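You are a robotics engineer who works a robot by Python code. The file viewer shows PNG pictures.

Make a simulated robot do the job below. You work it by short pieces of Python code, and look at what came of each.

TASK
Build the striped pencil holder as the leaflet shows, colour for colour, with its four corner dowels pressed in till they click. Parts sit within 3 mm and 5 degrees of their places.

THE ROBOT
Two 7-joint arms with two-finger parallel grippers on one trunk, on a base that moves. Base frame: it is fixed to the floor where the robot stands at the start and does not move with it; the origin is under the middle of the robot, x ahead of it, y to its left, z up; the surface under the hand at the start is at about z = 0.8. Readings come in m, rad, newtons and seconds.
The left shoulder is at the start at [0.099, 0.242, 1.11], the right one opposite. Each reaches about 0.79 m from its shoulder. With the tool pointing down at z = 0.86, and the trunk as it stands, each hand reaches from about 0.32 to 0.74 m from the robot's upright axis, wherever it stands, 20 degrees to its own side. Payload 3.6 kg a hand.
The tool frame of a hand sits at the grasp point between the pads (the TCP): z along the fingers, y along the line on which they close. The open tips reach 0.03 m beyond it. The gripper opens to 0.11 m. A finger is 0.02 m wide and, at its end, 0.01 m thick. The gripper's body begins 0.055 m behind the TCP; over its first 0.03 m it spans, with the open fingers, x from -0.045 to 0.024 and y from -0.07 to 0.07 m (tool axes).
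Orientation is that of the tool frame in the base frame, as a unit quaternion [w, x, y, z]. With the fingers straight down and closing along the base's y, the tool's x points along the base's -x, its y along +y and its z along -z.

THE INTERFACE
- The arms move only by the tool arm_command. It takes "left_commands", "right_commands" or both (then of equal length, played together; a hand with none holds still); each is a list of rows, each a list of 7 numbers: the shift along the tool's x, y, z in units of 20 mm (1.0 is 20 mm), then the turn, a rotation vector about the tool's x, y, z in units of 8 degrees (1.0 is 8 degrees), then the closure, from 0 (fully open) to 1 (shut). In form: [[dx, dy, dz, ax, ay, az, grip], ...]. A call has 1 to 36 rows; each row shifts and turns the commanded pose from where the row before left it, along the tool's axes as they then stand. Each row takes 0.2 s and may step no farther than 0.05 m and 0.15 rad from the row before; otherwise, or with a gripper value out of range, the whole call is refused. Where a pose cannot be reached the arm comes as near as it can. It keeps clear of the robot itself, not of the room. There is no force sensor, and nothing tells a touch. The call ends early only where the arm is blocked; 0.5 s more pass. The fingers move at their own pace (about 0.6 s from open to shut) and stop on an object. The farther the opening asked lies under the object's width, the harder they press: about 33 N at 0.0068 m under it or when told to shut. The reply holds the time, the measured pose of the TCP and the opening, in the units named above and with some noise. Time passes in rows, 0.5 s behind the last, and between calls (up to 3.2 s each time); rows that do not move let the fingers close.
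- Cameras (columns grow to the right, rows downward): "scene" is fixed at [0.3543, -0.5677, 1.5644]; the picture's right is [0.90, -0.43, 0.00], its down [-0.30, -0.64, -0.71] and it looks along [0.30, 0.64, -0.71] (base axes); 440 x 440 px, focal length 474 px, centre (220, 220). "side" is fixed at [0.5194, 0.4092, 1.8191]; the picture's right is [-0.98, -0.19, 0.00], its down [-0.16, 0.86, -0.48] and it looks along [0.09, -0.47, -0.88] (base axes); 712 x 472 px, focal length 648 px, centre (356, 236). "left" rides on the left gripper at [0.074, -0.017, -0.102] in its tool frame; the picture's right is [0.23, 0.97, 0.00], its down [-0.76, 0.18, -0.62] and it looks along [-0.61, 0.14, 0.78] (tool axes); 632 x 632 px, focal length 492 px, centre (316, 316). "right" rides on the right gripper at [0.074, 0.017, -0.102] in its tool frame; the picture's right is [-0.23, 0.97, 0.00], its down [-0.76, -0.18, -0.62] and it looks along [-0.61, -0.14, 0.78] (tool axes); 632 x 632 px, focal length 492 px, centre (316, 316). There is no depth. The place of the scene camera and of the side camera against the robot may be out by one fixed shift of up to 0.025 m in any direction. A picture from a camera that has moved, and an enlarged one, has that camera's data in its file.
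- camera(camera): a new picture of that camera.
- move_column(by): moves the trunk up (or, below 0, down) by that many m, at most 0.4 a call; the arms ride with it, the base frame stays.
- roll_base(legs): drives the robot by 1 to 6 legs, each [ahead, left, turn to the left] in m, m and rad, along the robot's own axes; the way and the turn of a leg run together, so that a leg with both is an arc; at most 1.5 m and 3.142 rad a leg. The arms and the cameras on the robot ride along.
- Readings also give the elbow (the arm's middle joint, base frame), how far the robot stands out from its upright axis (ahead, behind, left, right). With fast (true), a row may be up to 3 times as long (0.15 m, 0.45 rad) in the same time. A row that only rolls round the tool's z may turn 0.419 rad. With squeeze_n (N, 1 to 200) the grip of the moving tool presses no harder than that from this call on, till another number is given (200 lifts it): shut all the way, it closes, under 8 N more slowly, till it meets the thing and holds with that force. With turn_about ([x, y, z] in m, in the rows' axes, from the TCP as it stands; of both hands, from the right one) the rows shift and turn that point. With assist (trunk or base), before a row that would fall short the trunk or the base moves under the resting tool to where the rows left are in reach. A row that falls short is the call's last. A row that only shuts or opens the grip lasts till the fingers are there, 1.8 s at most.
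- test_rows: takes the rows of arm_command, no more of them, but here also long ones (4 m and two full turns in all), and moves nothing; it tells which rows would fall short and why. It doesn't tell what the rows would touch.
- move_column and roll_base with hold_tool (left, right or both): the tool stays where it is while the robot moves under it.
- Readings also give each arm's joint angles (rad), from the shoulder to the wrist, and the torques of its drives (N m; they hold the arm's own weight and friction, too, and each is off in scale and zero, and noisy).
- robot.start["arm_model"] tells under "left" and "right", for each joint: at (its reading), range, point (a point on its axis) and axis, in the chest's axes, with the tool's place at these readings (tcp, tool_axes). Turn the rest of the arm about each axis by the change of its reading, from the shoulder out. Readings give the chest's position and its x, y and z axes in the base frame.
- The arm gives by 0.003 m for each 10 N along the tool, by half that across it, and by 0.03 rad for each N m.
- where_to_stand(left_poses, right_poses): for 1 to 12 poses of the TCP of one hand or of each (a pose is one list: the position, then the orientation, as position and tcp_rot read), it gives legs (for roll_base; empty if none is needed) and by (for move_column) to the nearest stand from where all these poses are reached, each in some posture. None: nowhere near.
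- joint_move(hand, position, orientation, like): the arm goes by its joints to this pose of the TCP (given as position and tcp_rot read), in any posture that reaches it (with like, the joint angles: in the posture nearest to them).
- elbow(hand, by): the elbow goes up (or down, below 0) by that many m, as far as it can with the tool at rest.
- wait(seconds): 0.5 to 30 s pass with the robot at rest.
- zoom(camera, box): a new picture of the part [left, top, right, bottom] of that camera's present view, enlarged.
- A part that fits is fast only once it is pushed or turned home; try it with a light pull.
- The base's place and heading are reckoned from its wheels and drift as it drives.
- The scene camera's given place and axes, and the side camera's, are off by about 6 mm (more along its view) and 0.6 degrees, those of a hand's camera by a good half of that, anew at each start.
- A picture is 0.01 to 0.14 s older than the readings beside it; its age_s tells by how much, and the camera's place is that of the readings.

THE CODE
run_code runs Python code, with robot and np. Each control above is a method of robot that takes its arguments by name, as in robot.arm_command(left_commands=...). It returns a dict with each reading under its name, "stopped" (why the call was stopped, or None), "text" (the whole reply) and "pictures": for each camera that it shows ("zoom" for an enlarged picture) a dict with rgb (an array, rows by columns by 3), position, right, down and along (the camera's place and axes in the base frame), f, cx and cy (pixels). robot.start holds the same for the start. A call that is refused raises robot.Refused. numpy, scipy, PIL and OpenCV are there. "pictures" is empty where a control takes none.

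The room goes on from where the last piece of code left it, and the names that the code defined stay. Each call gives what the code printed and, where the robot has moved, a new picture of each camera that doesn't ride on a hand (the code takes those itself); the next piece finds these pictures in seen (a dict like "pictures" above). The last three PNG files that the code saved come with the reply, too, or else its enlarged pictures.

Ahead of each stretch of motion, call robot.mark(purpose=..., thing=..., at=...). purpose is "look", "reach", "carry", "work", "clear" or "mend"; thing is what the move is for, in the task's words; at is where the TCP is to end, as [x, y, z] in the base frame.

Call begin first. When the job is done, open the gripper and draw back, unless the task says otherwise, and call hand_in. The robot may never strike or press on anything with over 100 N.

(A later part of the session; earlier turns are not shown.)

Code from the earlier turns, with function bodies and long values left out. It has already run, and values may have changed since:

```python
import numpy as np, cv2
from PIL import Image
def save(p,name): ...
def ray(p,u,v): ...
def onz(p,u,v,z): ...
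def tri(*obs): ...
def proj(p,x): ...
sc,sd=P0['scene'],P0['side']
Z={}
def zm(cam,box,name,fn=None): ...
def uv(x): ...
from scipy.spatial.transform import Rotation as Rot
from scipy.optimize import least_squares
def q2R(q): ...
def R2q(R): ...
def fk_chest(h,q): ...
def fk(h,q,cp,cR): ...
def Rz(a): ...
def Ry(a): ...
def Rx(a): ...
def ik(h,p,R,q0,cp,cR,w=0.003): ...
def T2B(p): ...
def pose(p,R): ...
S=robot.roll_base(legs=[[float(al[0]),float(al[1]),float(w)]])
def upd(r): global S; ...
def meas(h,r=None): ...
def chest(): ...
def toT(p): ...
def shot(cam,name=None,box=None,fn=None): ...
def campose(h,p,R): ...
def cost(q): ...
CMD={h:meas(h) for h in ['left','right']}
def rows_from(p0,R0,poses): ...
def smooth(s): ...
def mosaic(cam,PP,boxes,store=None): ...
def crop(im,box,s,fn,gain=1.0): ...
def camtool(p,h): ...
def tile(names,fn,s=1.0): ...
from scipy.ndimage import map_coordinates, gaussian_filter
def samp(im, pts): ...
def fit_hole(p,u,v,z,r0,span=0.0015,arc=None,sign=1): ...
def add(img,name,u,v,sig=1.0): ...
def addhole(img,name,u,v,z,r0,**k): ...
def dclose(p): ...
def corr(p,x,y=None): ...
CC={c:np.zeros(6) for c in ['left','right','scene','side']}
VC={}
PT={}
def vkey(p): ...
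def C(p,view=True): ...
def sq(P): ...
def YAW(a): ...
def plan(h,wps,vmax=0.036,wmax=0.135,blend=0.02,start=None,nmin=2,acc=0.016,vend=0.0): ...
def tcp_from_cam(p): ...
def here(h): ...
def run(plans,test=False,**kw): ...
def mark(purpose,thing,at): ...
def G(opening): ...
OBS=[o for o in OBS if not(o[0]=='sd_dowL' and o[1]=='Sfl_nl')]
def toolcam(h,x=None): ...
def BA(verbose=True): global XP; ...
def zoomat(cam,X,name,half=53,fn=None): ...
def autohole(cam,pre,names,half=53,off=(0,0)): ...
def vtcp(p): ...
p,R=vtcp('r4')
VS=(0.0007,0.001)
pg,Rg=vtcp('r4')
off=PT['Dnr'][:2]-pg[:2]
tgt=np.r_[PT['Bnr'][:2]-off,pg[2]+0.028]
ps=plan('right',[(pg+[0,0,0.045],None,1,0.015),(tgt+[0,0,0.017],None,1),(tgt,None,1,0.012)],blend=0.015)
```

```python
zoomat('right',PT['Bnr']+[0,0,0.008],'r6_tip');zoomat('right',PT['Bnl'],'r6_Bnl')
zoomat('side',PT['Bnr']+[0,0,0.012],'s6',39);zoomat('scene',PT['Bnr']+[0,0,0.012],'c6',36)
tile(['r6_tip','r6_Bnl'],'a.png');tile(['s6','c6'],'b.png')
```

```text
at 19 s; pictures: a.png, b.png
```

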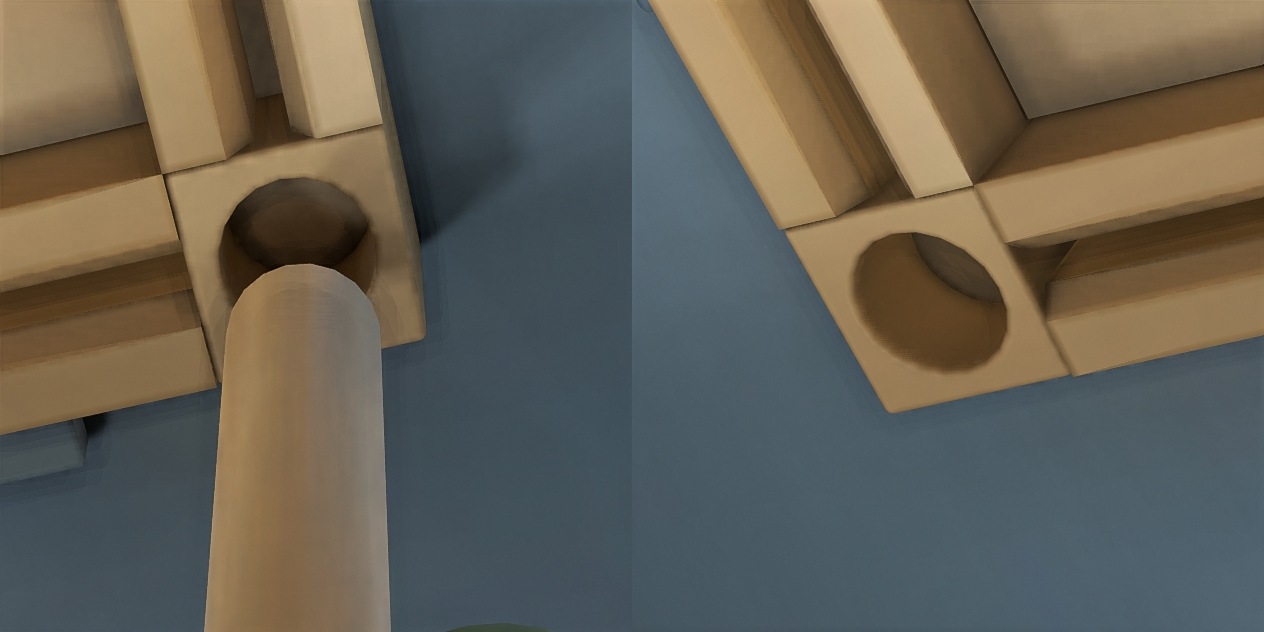

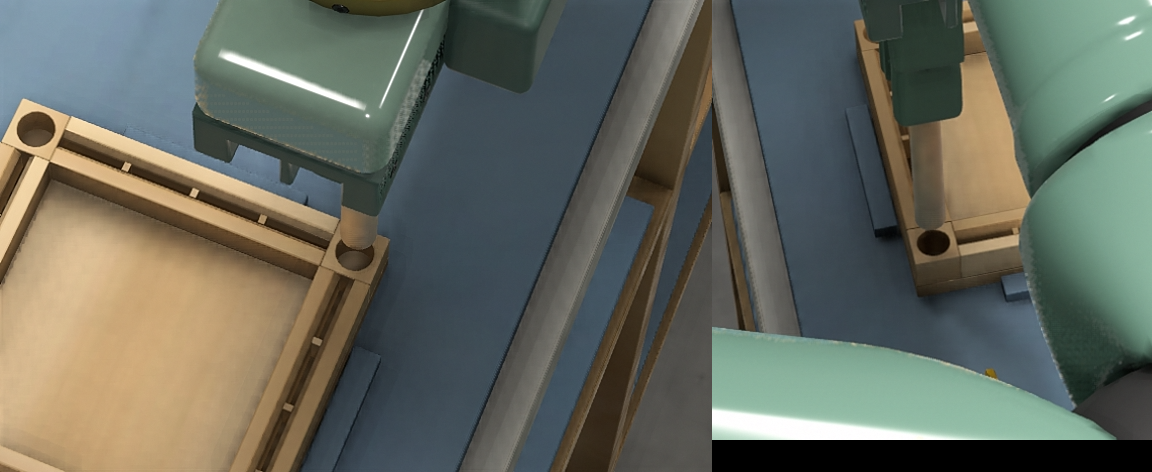

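```python
def rimfit(img,nm,px,arc=None,r0=0.0052,sig=0.7):
    q=C(img); px2,r,e=fit_hole(q,*px,PT[nm][2],r0,span=0.0012,arc=arc); print(img,nm,proj(q,PT[nm]).round(1),px2.round(1),round(r*2000,2),round(e,3)); 
    if e<0.12: add(img,nm,*px2,sig)
rimfit('r6_Bnl','Bnl',(930-632,302))
rimfit('r6_tip','Bnr',(299,256),arc=(-105,105),sig=1.5)
def resect(key_img):
    """update only this view's pose from its observations, map fixed"""
    p=Z[key_img];k=vkey(p);obs=[o for o in OBS if vkey(Z[o[0]])==k and o[1] in PT]
    def f(x):
        return np.concatenate([(proj(corr(Z[o[0]],CC[p['cam']],x),PT[o[1]])-o[2:4])/o[4] for o in obs]+[x/np.r_[[VS[0]]*3,[VS[1]]*3]])
    s=least_squares(f,np.zeros(6),x_scale=1e-3);VC[k]=s.x
    print('resect',(s.x[:3]*1e3).round(2),np.degrees(s.x[3:]).round(3),'res',s.fun[:-6].round(1))
resect('r6'); print(vtcp('r6')[0])
def cyl_edges(q,a,b,r,zs,span=0.0018):
    im=gaussian_filter(np.asarray(q['rgb']).astype(float),(0.8,0.8,0));out=[]
    for z in zs:
        c=np.r_[a+b*(z-0.825),z]; v=c-q['position'];nn=np.cross(v,np.r_[b,1]);nn/=np.linalg.norm(nn)
        for sg in(1,-1):
            ts=np.linspace(-span,span,61);P=c+nn*sg*(r+ts)[:,None];px=proj(q,P)
            if px.min()<2 or px[:,0].max()>im.shape[1]-2 or px[:,1].max()>im.shape[0]-2: continue
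            I=samp(im,px);g=np.linalg.norm(np.gradient(I,axis=0),axis=1);k=g.argmax()
            out.append((px[k],sg,g[k]))
    return out
def fit_cyl(views,a,b=np.zeros(2),r=0.005,bprior=0.02,draw=None,span=0.0022):
    b0=b.copy()
    for it in range(3):
        E=[]
        for nm,(z0,z1) in views.items():
            q=C(nm)
            for px,sg,g in cyl_edges(q,a,b,r,np.linspace(z0,z1,25),span=span if it==0 else 0.001): E.append((nm,*ray(q,*px),sg,px))
        O=np.array([e[1] for e in E]);D=np.array([e[2] for e in E]);SG=np.array([e[3] for e in E])
        def f(x):
            nn=np.cross(D,np.r_[x[2:4],1]);nn/=np.linalg.norm(nn,axis=1)[:,None]
            return np.r_[(((O-np.r_[x[:2],0.825])*nn).sum(1)*SG-x[4])/1.5e-4,(x[2:4]-b0)/bprior,(x[4]-0.005)/0.0001]
        s=least_squares(f,np.r_[a,b,r],loss='cauchy',x_scale=1e-3);a,b,r=s.x[:2],s.x[2:4],s.x[4]
    res=s.fun[:len(E)]*0.15
    print('axis at 0.825',a,'slope deg',np.degrees(b).round(2),'dia',round(r*2000,2),{nm:round(float(np.median(np.abs(res[[e[0]==nm for e in E]]))),3) for nm in views})
    if draw:
        ims=[]
        for nm in views:
            im=np.array(Z[nm]['rgb']).copy()
            for e,rr in zip(E,res):
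                if e[0]==nm: cv2.circle(im,tuple(int(x) for x in e[4]),1,(0,255,0) if abs(rr)<0.3 else (255,0,0),-1)
            ims.append(im)
        tile(ims,draw)
    return a,b
a,b=fit_cyl({'r6_tip':(0.845,0.875),'s6':(0.845,0.865),'c6':(0.845,0.89)},PT['Bnr'][:2].copy(),draw='a.png')
print('off mm',(a-PT['Bnr'][:2])*1e3)
print([proj(C('s6'),np.r_[a,z]) for z in (0.8252,0.835,0.84)],[proj(C('c6'),np.r_[a,z]) for z in (0.8252,0.835,0.84)],[proj(C('r6_tip'),np.r_[a,z]) for z in (0.8252,0.835,0.84)])
Image.fromarray(Z['c6']['rgb'][150:300,160:290]).resize((650,750),Image.LANCZOS).save('b.png')
```

```text
r6_Bnl Bnl [316.  315.9] [298.2 303.2] 10.68 0.022
r6_tip Bnr [315.9 272.1] [298.7 258.2] 10.75 0.026
resect [1.05 0.77 0.23] [-0.02   0.025  0.005] res [-0.   0.   0.2  0.1]
[0.558  0.0861 0.9332]
axis at 0.825 [0.5575 0.086 ] slope deg [-0.08  0.18] dia 10.01 {'r6_tip': 0.017, 's6': 0.144, 'c6': 0.164}
off mm [-0.54   -0.2703]
[array([357.1466, 252.6794]), array([358.0674, 238.7767]), array([358.5429, 231.5969])] [array([219.924 , 243.9097]), array([218.7568, 225.1917]), array([218.1547, 215.5363])] [array([304.7591, 265.2681]), array([304.1518, 319.173 ]), array([303.823 , 348.3591])]
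at 19 s; pictures: a.png, b.png
```

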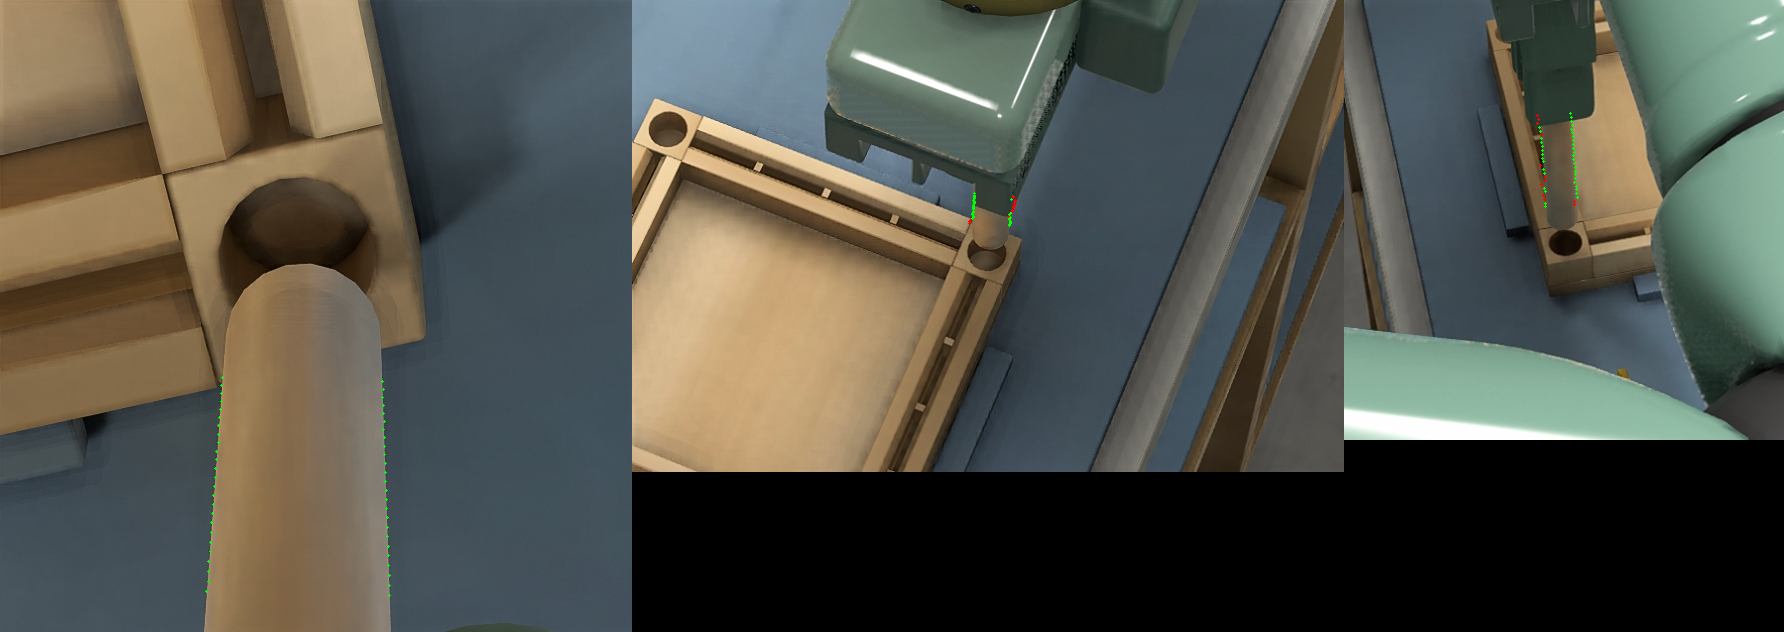

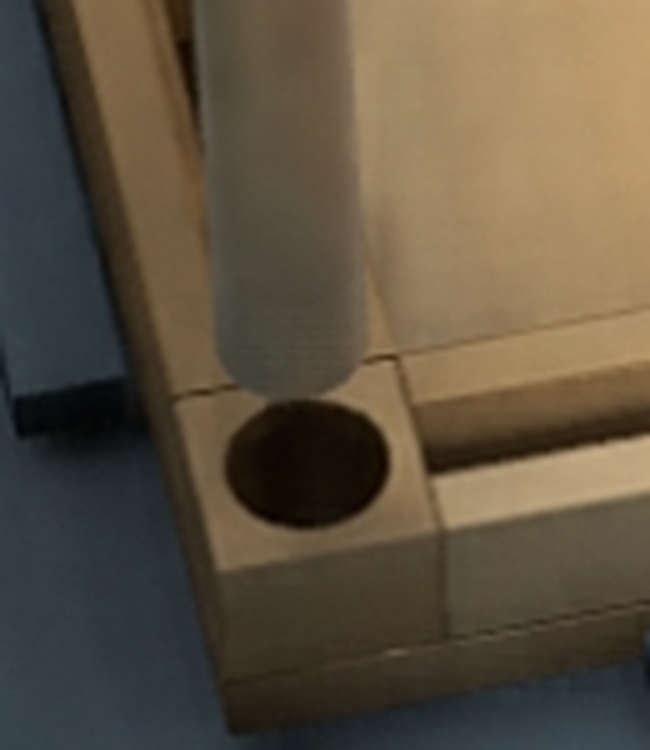

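```python
def jac(h,q):
    cp,cR=chest();p0,R0,_=fk(h,q,cp,cR);J=np.zeros((6,7))
    for i in range(7):
        qq=np.array(q,float);qq[i]+=1e-5;p,R,_=fk(h,qq,cp,cR);J[:3,i]=(p-p0)/1e-5;J[3:,i]=Rot.from_matrix(R@R0.T).as_rotvec()/1e-5
    return J
def force(h,t0):
    J=jac(h,S[h+'_joint angles']);dt=np.array(S[h+'_joint torques'])-np.array(t0)
    return np.linalg.lstsq(J[:3].T,dt,rcond=None)[0]
p6,R6=vtcp('r6');CMD['right']=(p6,R6);t0=S['right_joint torques']
xy=p6[:2]+PT['Bnr'][:2]-a
mark('work','corner dowel',np.r_[xy,0.908])
ps=plan('right',[(np.r_[xy,0.926],None,1,0.006),(np.r_[xy,0.903],None,1,0.005)],blend=0.002)
r=run({'right':ps}); print('F',force('right',t0),S['right_joint torques'],t0)
zoomat('right',PT['Bnr']+[0,0,0.008],'r7_tip');zoomat('right',PT['Bnl'],'r7_Bnl');shot('right','r7_top',[255,300,361,406])
zoomat('side',PT['Bnr']+[0,0,0.012],'s7',39);zoomat('scene',PT['Bnr']+[0,0,0.012],'c7',36)
tile(['r7_tip','r7_top'],'a.png');tile(['s7','c7'],'b.png')
autohole('right','r7',['Bnl']);resect('r7_Bnl');print(vtcp('r7_Bnl')[0])
```

```text
right t 20.4 n 7 at [0.5596 0.087  0.9072] err mm [1.11 0.63 4.2 ] deg [-0.23 -0.11  0.02] open 0.009 q [1.555, 0.414, -1.379, 2.142, -2.484, 2.213, 0.909]
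F [ -0.9586   1.4813 -26.3413] [7.42, 1.32, 1.5, 0.18, -0.23, -0.51, 0.22] [14.31, 0.98, 9.62, 0.65, -0.13, -0.04, 0.25]
r7_Bnl [316.5 315.8] [318.3 294.5] 10.6 0.023
resect [-0.18  1.24  0.14] [-0.029 -0.002 -0.015] res [-0.   0.1]
[0.5586 0.0874 0.9079]
at 20 s; pictures: scene, side, a.png, b.png
```

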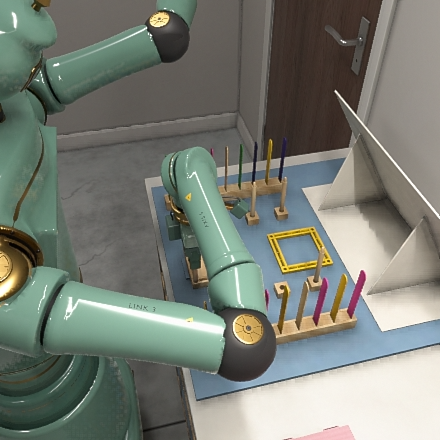

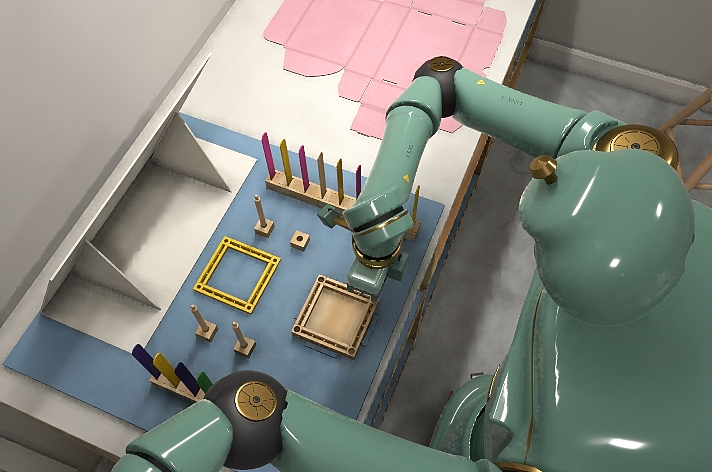

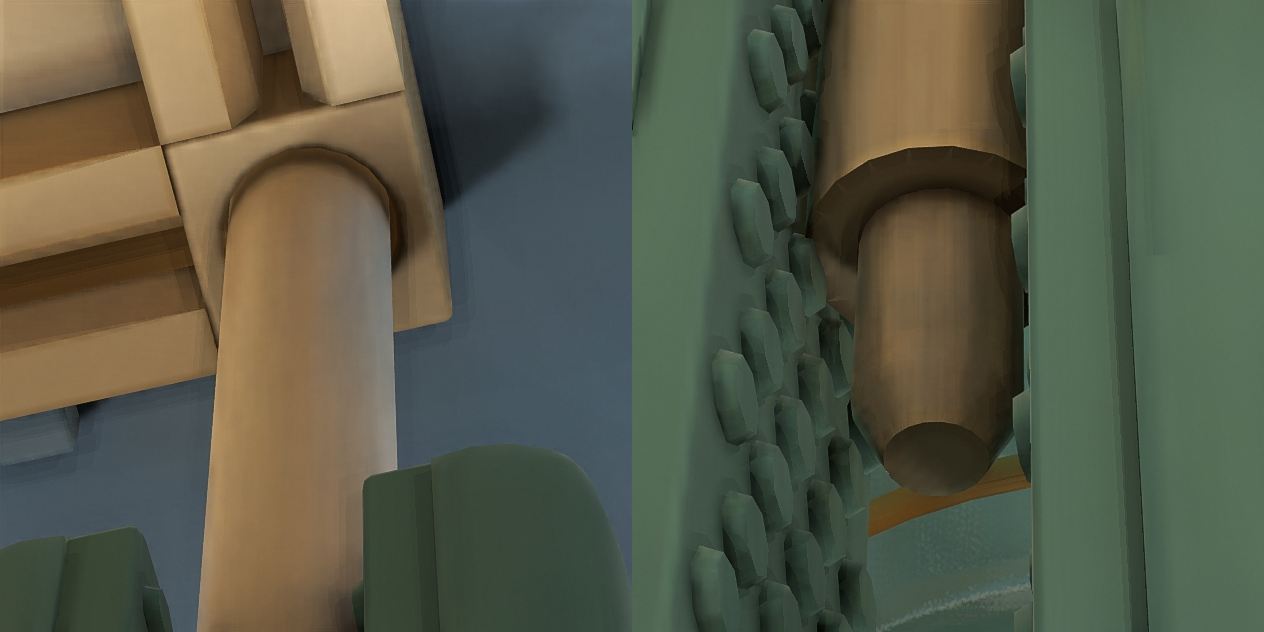

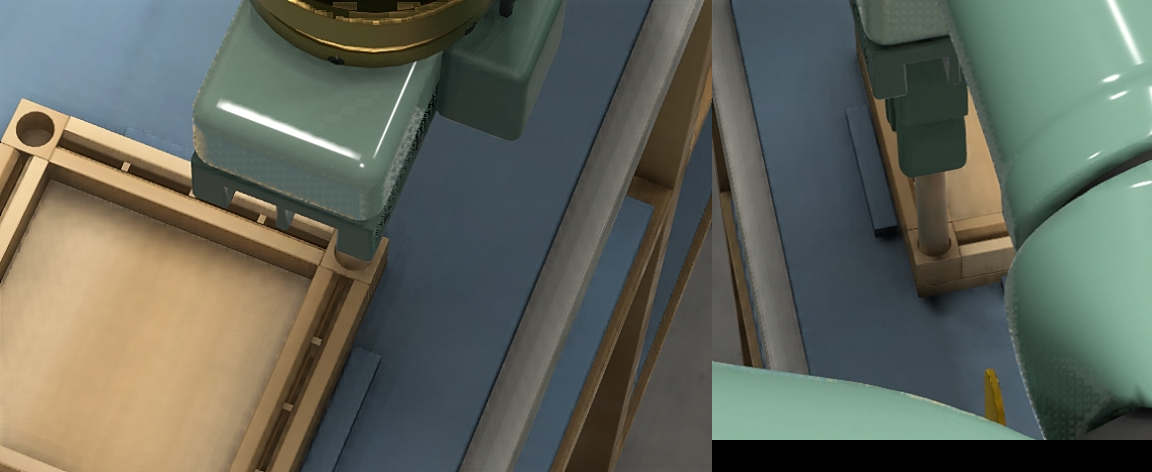

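```python
def full(img,u,v):
    p=Z[img];return np.array([(u-p['cx'])/p['f']*492.3+316,(v-p['cy'])/p['f']*492.3+316])
print(full('r4_tip',306,477),full('r5_tip',283,432),full('r7_top',938-632,458))
def circ(c,r,n=90):
    a=np.linspace(0,2*np.pi,n);return np.array(c)+r*np.stack([np.cos(a),np.sin(a),0*a],1)
def over(img,curves,cols=None,s=1):
    im=np.array(Z[img]['rgb']).copy()
    if s!=1: im=cv2.resize(im,None,fx=s,fy=s,interpolation=cv2.INTER_CUBIC)
    cols=cols or [(255,0,0),(0,255,0),(0,128,255),(255,255,0),(255,0,255),(0,255,255)]
    for i,c in enumerate(curves):
        px=(proj(C(img),np.array(c))*s-0.5)*16
        cv2.polylines(im,[px.astype(np.int32)],False,cols[i%len(cols)],1,cv2.LINE_AA,4)
    return im
tile([over('r6_Bnl',[circ(PT['Bnl']-[0,0,d],0.00533) for d in(0,0.010,0.012,0.014,0.016)],s=2)[350:850,350:850],over('r7_Bnl',[circ(PT['Bnl']-[0,0,d],0.00533) for d in(0,0.010,0.012,0.014,0.016)],s=2)[350:850,350:850]],'a.png',1.5)
cr=PT['Bnr']+[-0.008,-0.008,0]
tile([over('c6',[[cr-[0.004,0,d],cr+[0.004,0,-d]] for d in(0,0.012,0.014,0.016,0.018,0.02)],s=4)[800:1300,700:1200]],'b.png',1.5)
```

```text
[310.3304 379.8083] [306.6569 376.0677] [306.3214 376.8225]
at 20 s; pictures: a.png, b.png
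```

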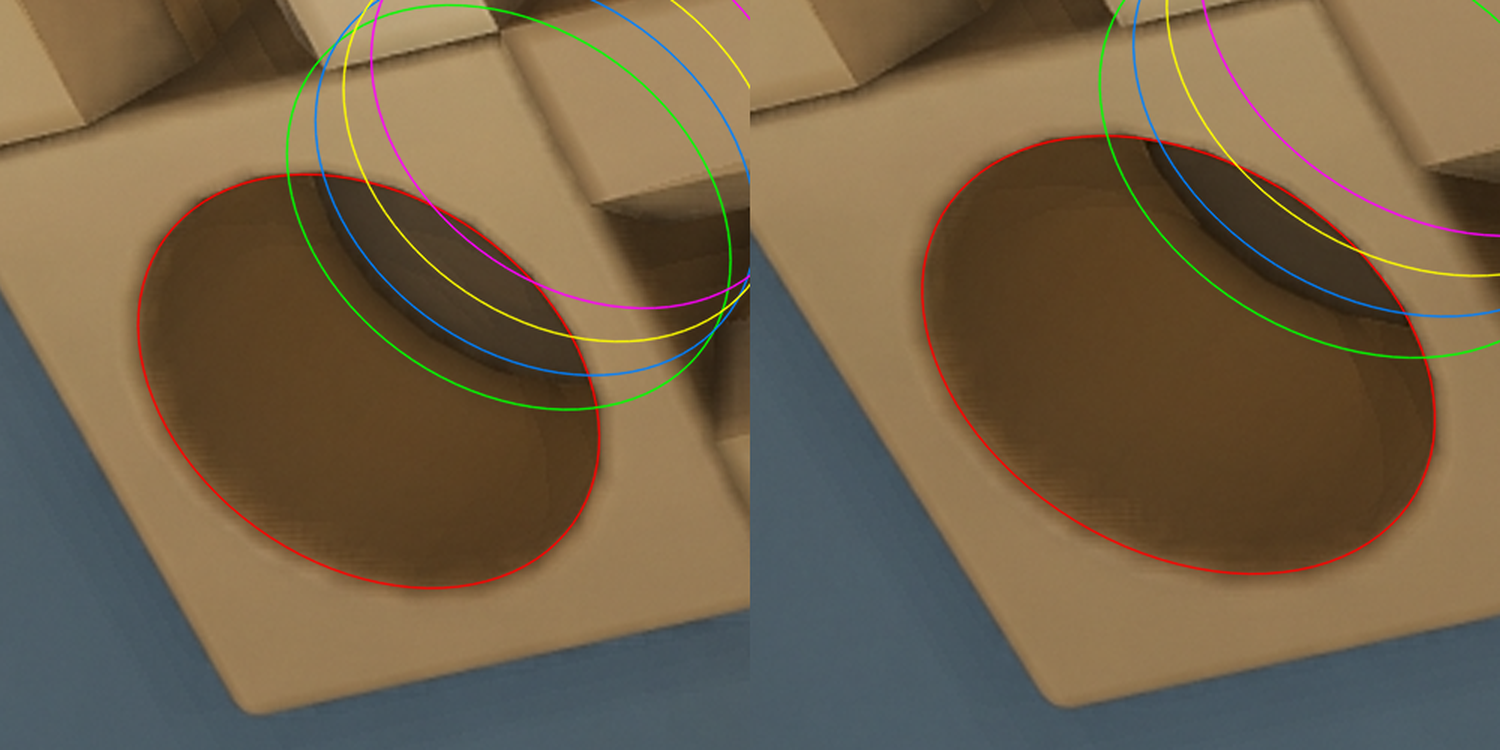

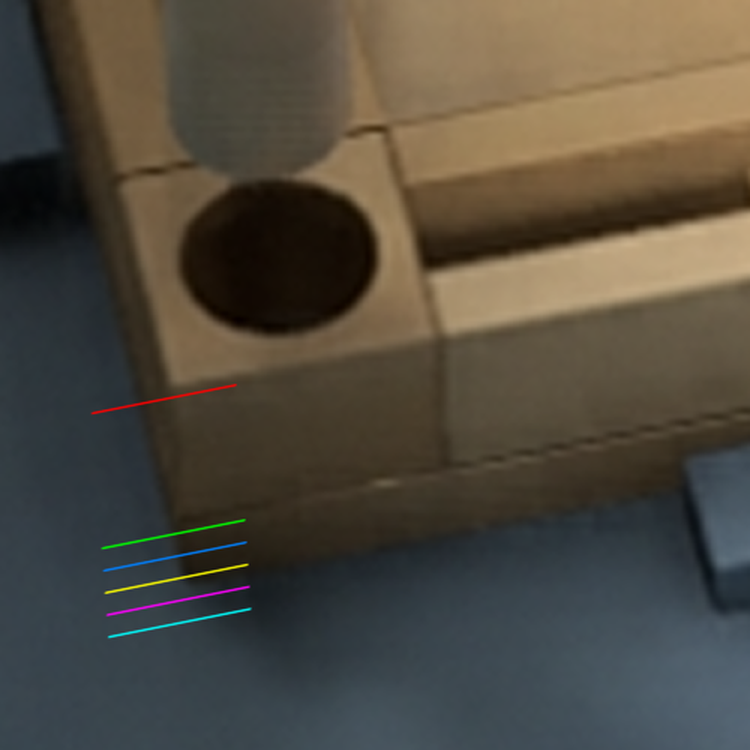

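```python
pc,Rc=CMD['right']
ps=[(pc-[0,0,0.002],Rc,1),(pc-[0,0,0.004],Rc,1)]
r=run({'right':ps}); print('F',force('right',t0))
autohole('right','r8',['Bnl']);resect('r8_Bnl');print(vtcp('r8_Bnl')[0]);shot('right','r8_top',[255,300,361,406])
ps=[(pc+[0,0,z],Rc,1) for z in(0.0,0.004,0.0075)]
r=run({'right':ps}); print('F',force('right',t0))
zoomat('right',PT['Bnr']+[0,0,0.008],'r9_tip');shot('right','r9_top',[255,300,361,406])
zoomat('side',PT['Bnr']+[0,0,0.012],'s9',39);zoomat('scene',PT['Bnr']+[0,0,0.012],'c9',36)
tile(['r9_tip','r8_top','r9_top'],'a.png');tile(['c7','c9'],'b.png',1.8)
```

```text
right t 21.2 n 2 at [0.5582 0.0881 0.905 ] err mm [-0.36  1.76  6.  ] deg [-0.22 -0.31 -0.11] open 0.009 q [1.55, 0.415, -1.384, 2.147, -2.491, 2.208, 0.916]
F [ -0.8067   2.01   -27.4304]
r8_Bnl [316.4 315.8] [301.  308.9] 10.64 0.039
resect [0.7  0.33 0.41] [-0.009  0.02  -0.001] res [0.1 0. ]
[0.5575 0.0875 0.9049]
right t 22.2 n 3 at [0.5587 0.0867 0.907 ] err mm [ 0.17  0.38 -3.54] deg [ 0.02 -0.01  0.03] open 0.0089 q [1.555, 0.415, -1.377, 2.149, -2.478, 2.211, 0.916]
F [-1.3553  0.3322  2.903 ]
at 22 s; pictures: scene, side, a.png, b.png
```

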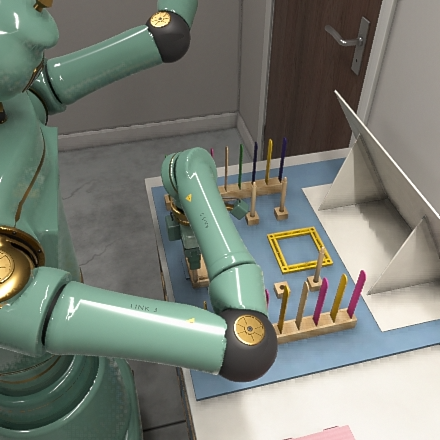

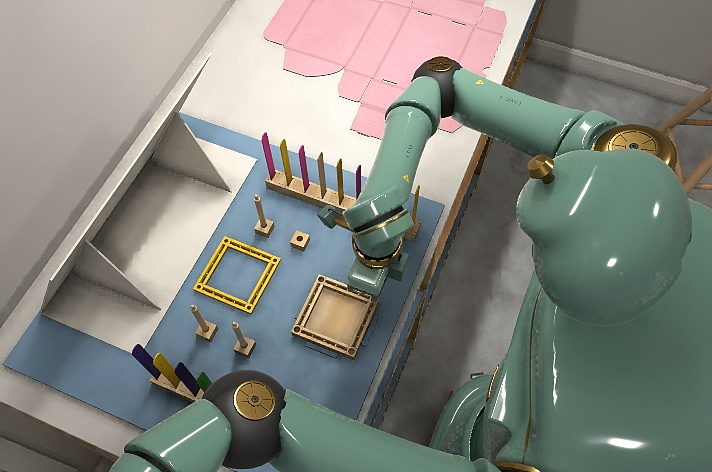

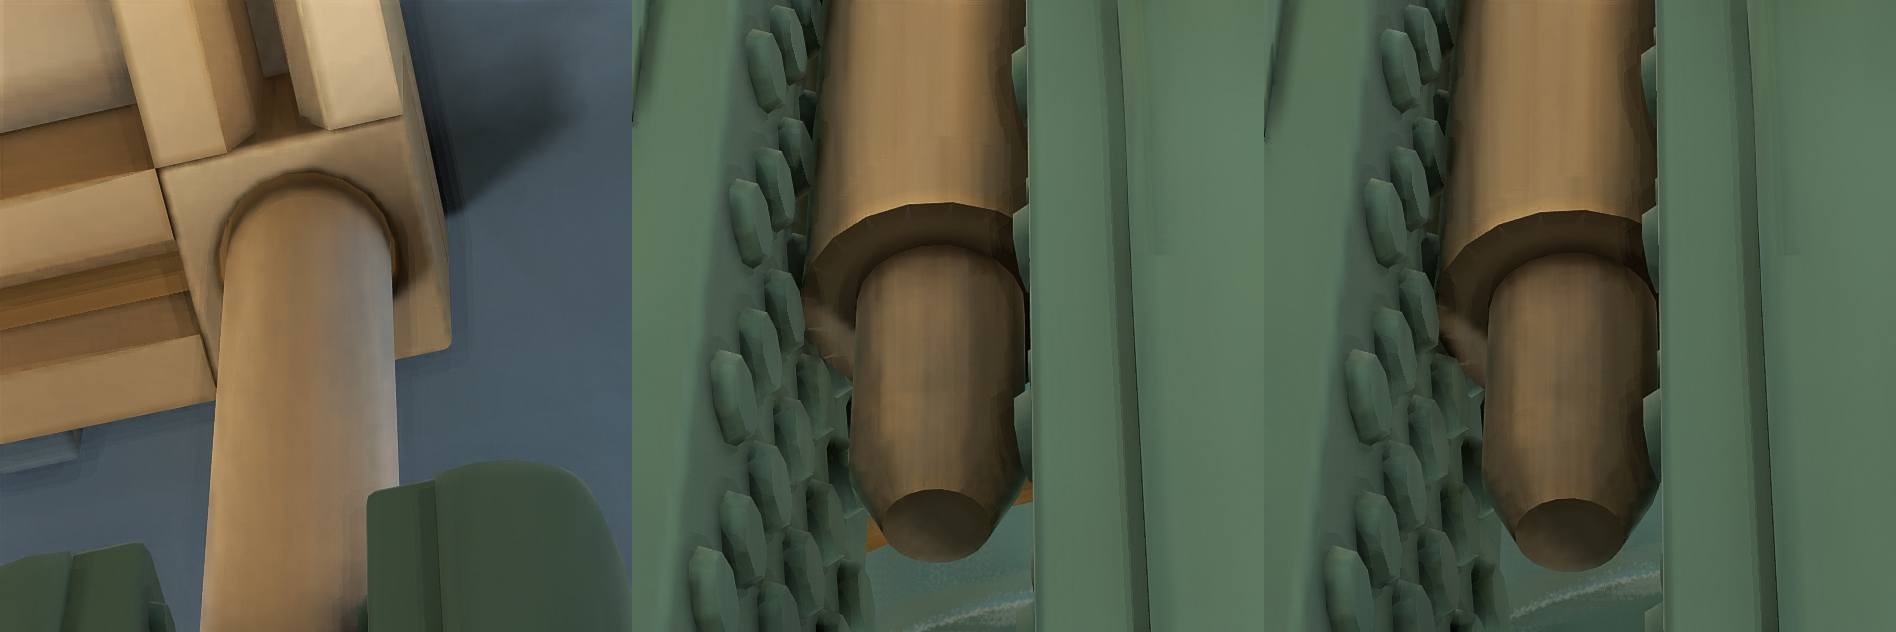

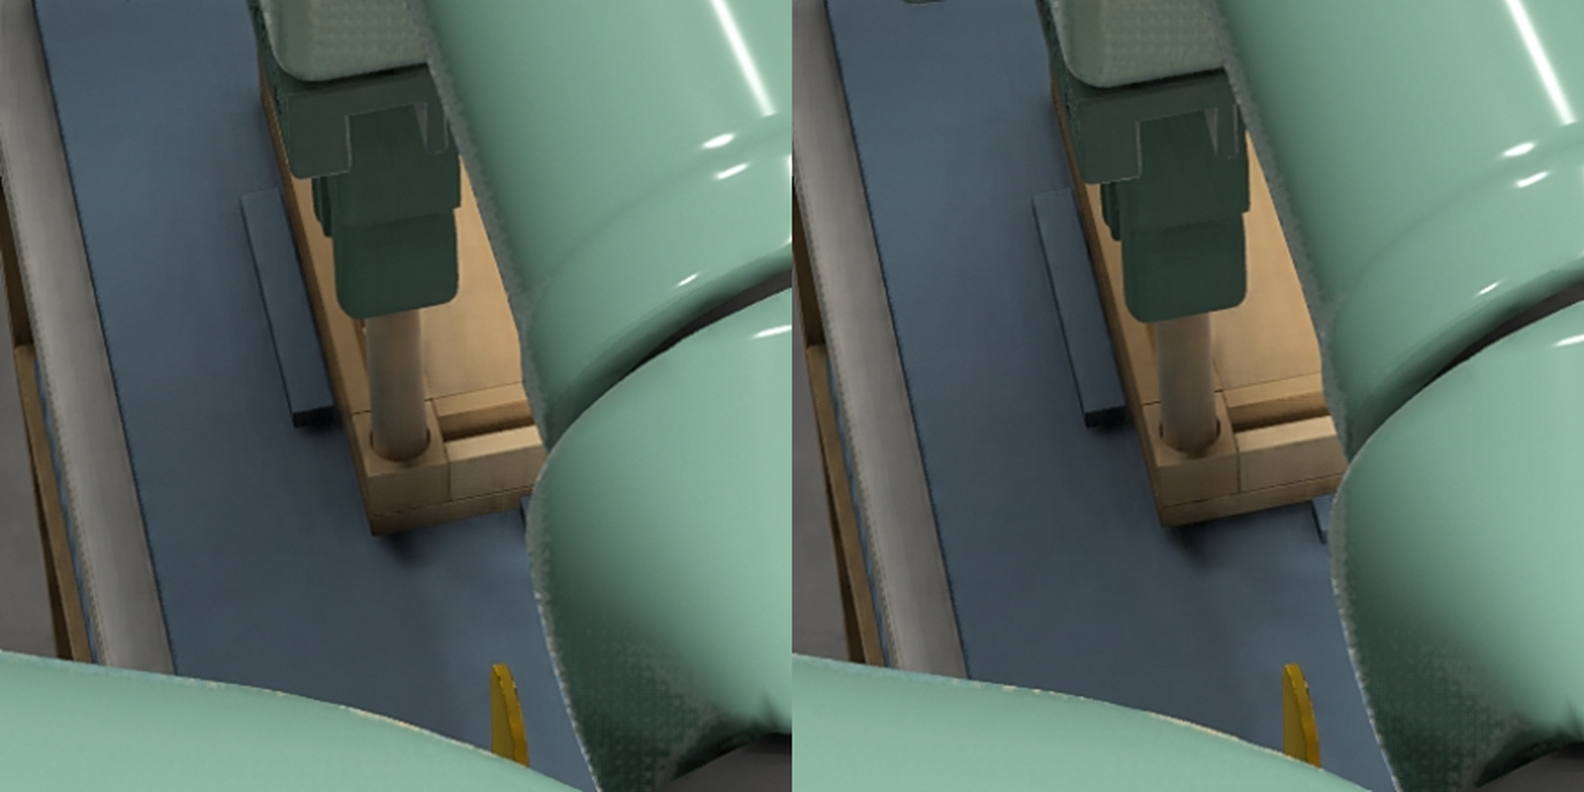

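```python
print(here('right')[0])
for nm in ['Bfr','Bfl','Bnl']:
    p=zoomat('side',PT[nm],'t',39);q=C(p);px=proj(q,PT[nm]);px2,r,e=fit_hole(q,*px,PT[nm][2],0.0053,span=0.002)
    print(nm,(px2-px).round(1),round(r*2000,2),e,'px per mm up',proj(q,PT[nm]+[0,0,0.001])-px)
tile(['s7','s9'],'a.png')
```

```text
[0.5587 0.0867 0.907 ]
Bfr [-1.1 -1. ] 10.55 0.06043228464643621 px per mm up [-0.1656 -1.4852]
Bfl [-0.8  1.1] 10.57 0.05410606247440103 px per mm up [-0.2944 -1.2933]
Bnl [-0.5  0.2] 10.59 0.06728276928870576 px per mm up [-0.0203 -1.202 ]
at 22 s; pictures: a.png
```

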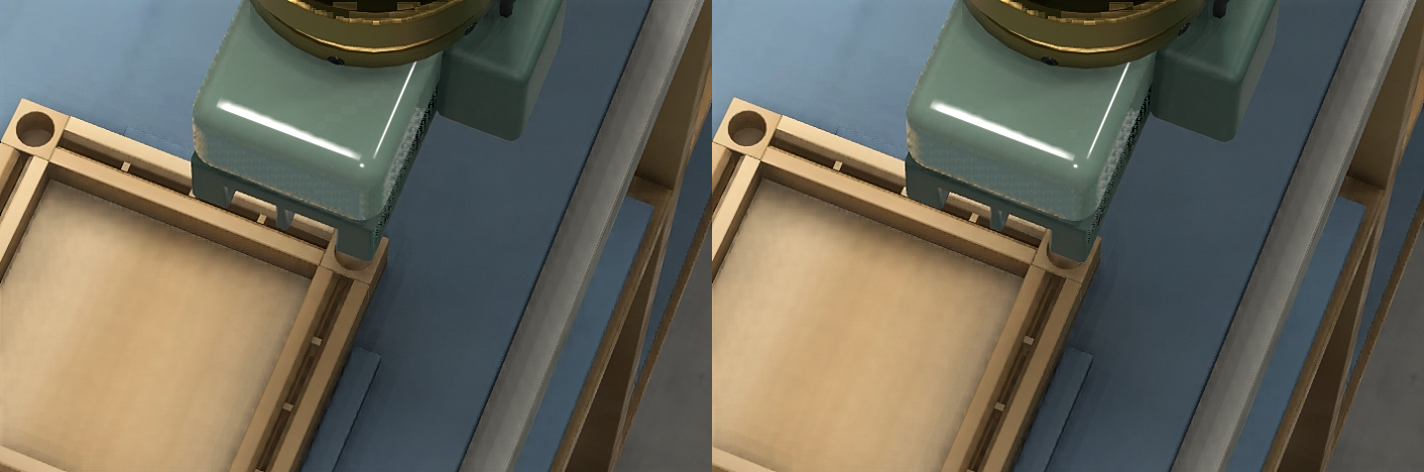

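```python
scT=C(dict(toT(sc),cam='scene'));sdT=C(dict(toT(sd),cam='side'))
print('camera housing outer corner at r4',tri((scT,351,216),(sdT,236,151)),'tcp',vtcp('r4')[0])
pc,Rc=CMD['right']
mark('clear','corner dowel',np.r_[pc[:2],0.98])
p1=pc-[0,0,0.004]
run({'right':[(p1,Rc,1),(p1,Rc,G(0.03))]})
d=PT['Dfr']
mark('reach','corner dowel',np.r_[d[:2],0.905])
ps=plan('right',[(np.r_[p1[:2],0.985],None,G(0.035),0.025),([d[0]-0.02,d[1],0.985],YAW(180),G(0.04)),([d[0]-0.001,d[1],0.965],YAW(180),G(0.04),0.02)],blend=0.02)
run({'right':ps})
shot('right','r10',fn='a.png')
```

```text
camera housing outer corner at r4 (array([0.8214, 0.0125, 1.0129]), [0.0008, 0.0008]) tcp [0.7226 0.0288 0.9033]
right t 22.8 n 2 at [0.5597 0.0864 0.9058] err mm [ 1.24  0.02 -0.71] deg [ 0.01 -0.01 -0.04] open 0.0295 q [1.55, 0.419, -1.381, 2.147, -2.484, 2.204, 0.915]
right t 25.7 n 13 at [0.793  0.0273 0.9642] err mm [ 2.48 -0.74 -0.75] deg [0.19 0.13 0.04] open 0.0398 q [1.817, 0.321, -1.459, 1.169, -2.299, 2.084, 0.138]
at 26 s; pictures: scene, side, a.png
```

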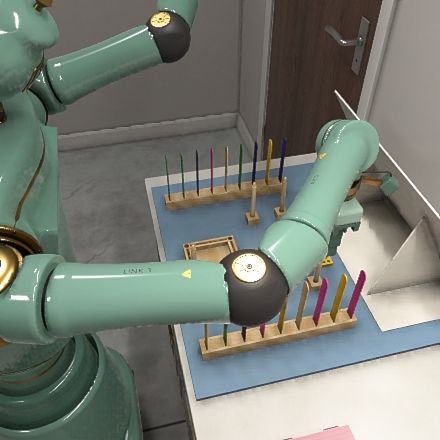

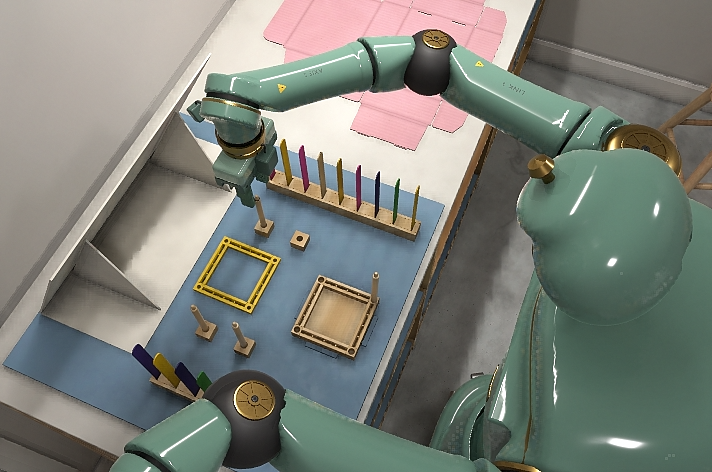

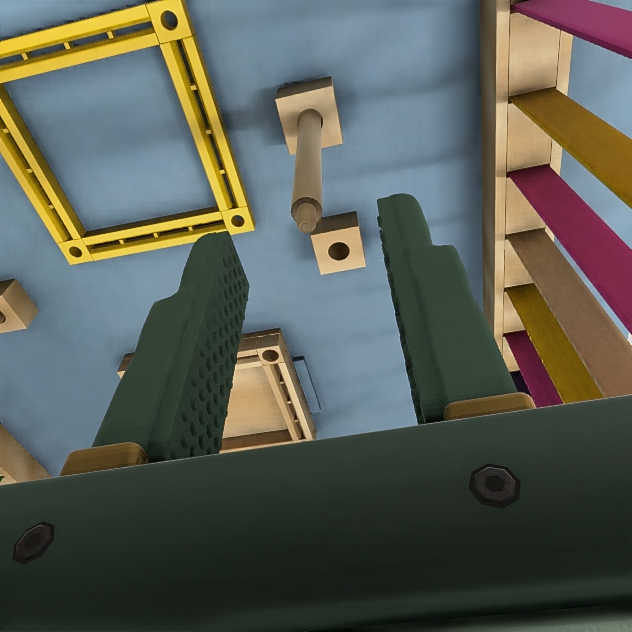

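```python
autohole('right','r10',['Ffr','Fnr','Fnl']);resect('r10');print(vtcp('r10')[0])
for nm in ['Bfr','Bfl','Bnl']:
    p=zoomat('side',PT[nm],'t',39);q=C(p);px=proj(q,PT[nm]);px2,r,e=fit_hole(q,*px,PT[nm][2],0.0053,span=0.002)
    print(nm,((onz(q,*px2,PT[nm][2])-PT[nm])*1e3).round(2),round(r*2000,2),e)
zoomat('side',PT['Bnr']+[0,0,0.05],'s10',39)
zoomat('right',PT['Dfr'],'r10_tip');zoomat('right',PT['Dnr']-[0,0,0.1],'r10_st')
tile([over('s10',[circ(PT['Bnr']+[0,0,z],r) for z,r in[(0.104,0.0018),(0.094,0.005),(0,0.0053)]],s=2)[150:800,500:950],over('r10_tip',[circ(PT['Dfr'],0.0018),circ(PT['Dfr']-[0,0,0.01],0.005)]),'r10_st'],'a.png')
```

```text
r10_Ffr [316.3 144.2] [306.2 122.7] 7.06 0.035
r10_Fnr [315.9 315.9] [306.9 298.2] 7.05 0.032
r10_Fnl [316.3 315.9] [307.9 297. ] 7.01 0.047
resect [ 0.77  1.38 -0.33] [-0.052  0.033 -0.056] res [ 0.1 -0.2 -0.1 -0.3  0.2  0.8]
[0.7918 0.0267 0.9654]
Bfr [0.16 0.45 0.  ] 10.52 0.07778655261298689
Bfl [0.02 0.41 0.  ] 10.51 0.06314244715379964
Bnl [-0.07  0.29  0.  ] 10.52 0.05087105309955001
at 26 s; pictures: a.png
```

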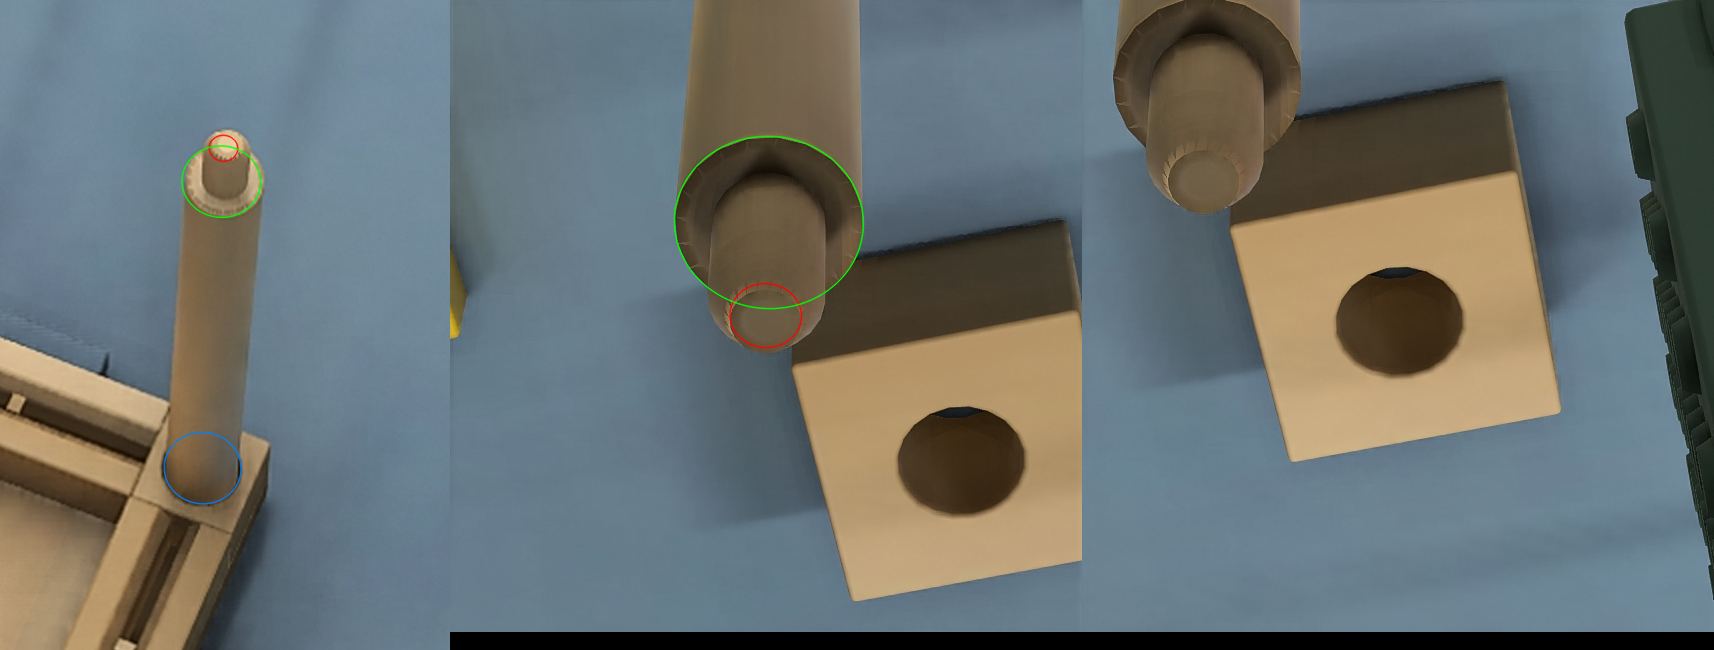

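```python
for nm in ['Bfr','Bfl','Bnl','Bnr']: PT['C'+nm[1:]]=PT[nm]+[0.00005,0.0004,0]
def autohole(cam,pre,names,half=53,off=(0,0),arc=None):
    for nm in names:
        im=pre+'_'+nm; p=zoomat(cam,PT[nm],im,half); q=C(p); px=proj(q,PT[nm])+off
        r0=0.0053 if nm[0] in 'BC' else 0.0035; best=None
        for o in [(0,0),(0,20),(0,-20),(20,0),(-20,0)]:
            px2,r,e=fit_hole(q,*(px+o),PT[nm][2],r0,span=0.0015,arc=arc)
            sc_=e+abs(r-r0)*300
            if best is None or sc_<best[0]: best=(sc_,px2,r,e)
            if sc_<0.1: break
        sc_,px2,r,e=best
        print(im,(px2-px).round(1),round(r*2000,2),round(e,3),'' if sc_<0.18 else 'REJ')
        if sc_<0.18: add(im,nm,*px2,0.7 if arc is None else 1.5)
CMD['right']=vtcp('r10'); d=PT['Dfr']
ps=plan('right',[([d[0],d[1],0.945],YAW(180),G(0.035)),([d[0],d[1],0.903],None,G(0.022))],vmax=0.02)
run({'right':ps})
shot('right','r11');autohole('right','r11',['Ffr','Fnl']);resect('r11')
pg,Rg=vtcp('r11');print(pg,Rg.T@(d-pg),np.degrees(Rot.from_matrix(Rg@YAW(180).T).as_rotvec()))
zoomat('right',PT['Dfr']-[0,0,0.005],'r11_tip')
tile(['r11',over('r11_tip',[circ(PT['Dfr'],0.0018),circ(PT['Dfr']-[0,0,0.01],0.005)])],'a.png')
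```

```text
right t 27.6 n 5 at [0.7923 0.0291 0.9002] err mm [ 0.78  1.1  -2.82] deg [-0.04 -0.24  0.21] open 0.0224 q [1.686, 0.326, -1.44, 1.199, -2.356, 1.981, 0.206]
r11_Ffr [-14.1 -21.4] 7.09 0.022 
r11_Fnl [ -8.8 -10.5] 7.03 0.059 
resect [0.56 0.81 0.53] [-0.032 -0.03   0.043] res [ 0.3  0.1 -0.4 -0.1]
[0.7912 0.0288 0.9003] [ 0.0004  0.0009 -0.0237] [-0.0356 -0.2117  0.1621]
at 28 s; pictures: scene, side, a.png
```

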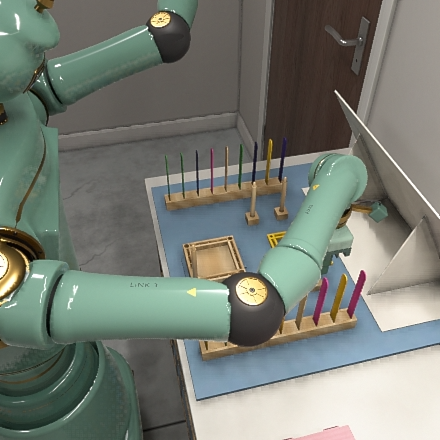

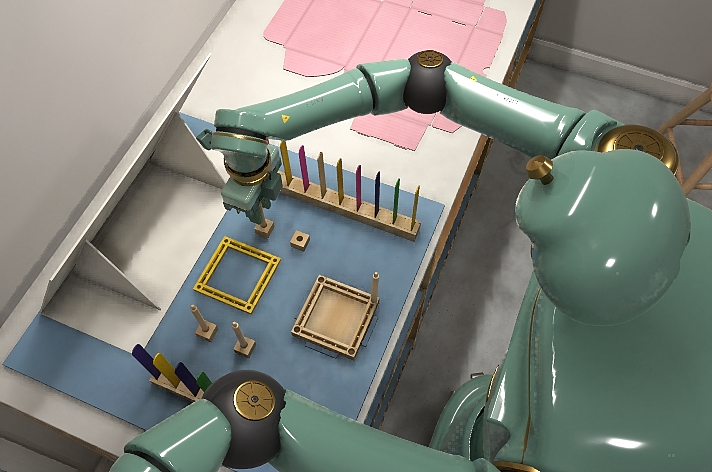

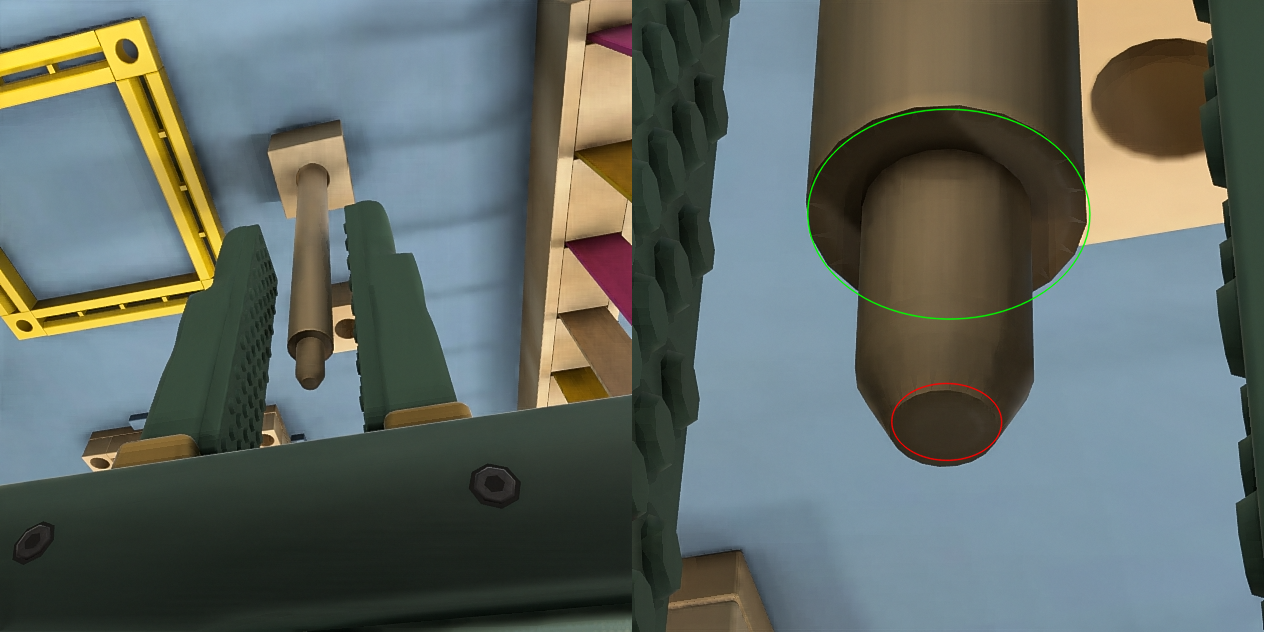

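```python
CMD['right']=(pg,Rg)
run({'right':[(pg+[0,-0.0007,0],Rg,1.0)]})
tgt=np.r_[PT['Cfr'][:2]-[0.0004,0],pg[2]+0.026]
mark('carry','corner dowel',np.r_[tgt[:2],pg[2]+0.006])
p0_=CMD['right'][0]
ps=plan('right',[(p0_+[0,0,0.046],None,1,0.015),(tgt+[0,0,0.02],None,1),(tgt,None,1,0.012)],blend=0.015)
r=run({'right':ps})
shot('right','r12');autohole('right','r12',['Cfl']);autohole('right','r12',['Cfr'],arc=(-100,100));resect('r12');print(vtcp('r12')[0])
zoomat('right',PT['Cfr']+[0,0,0.008],'r12_tip')
zoomat('side',PT['Cfr']+[0,0,0.012],'s12',39);zoomat('scene',PT['Cfr']+[0,0,0.012],'c12',36)
tile(['r12','r12_tip'],'a.png');tile(['s12','c12'],'b.png')
```

```text
right t 28.2 n 1 at [0.7915 0.0293 0.8998] err mm [ 0.37  1.21 -0.48] deg [-0.2  -0.08  0.03] open 0.0088 q [1.688, 0.326, -1.442, 1.201, -2.358, 1.983, 0.206]
right t 30.7 n 11 at [0.6548 0.0875 0.9245] err mm [ 0.83  1.34 -1.78] deg [0.03 0.03 0.04] open 0.0088 q [1.655, 0.386, -1.389, 1.801, -2.41, 2.138, 0.651]
r12_Cfl [-14.1 -27.5] 10.57 0.034 
r12_Cfr [-19.7 -30.1] 10.71 0.039 
resect [ 1.18  1.93 -0.51] [-0.041  0.006  0.025] res [-0.3 -0.1  0.8  0.6]
[0.6533 0.0866 0.9262]
at 31 s; pictures: scene, side, a.png, b.png
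```

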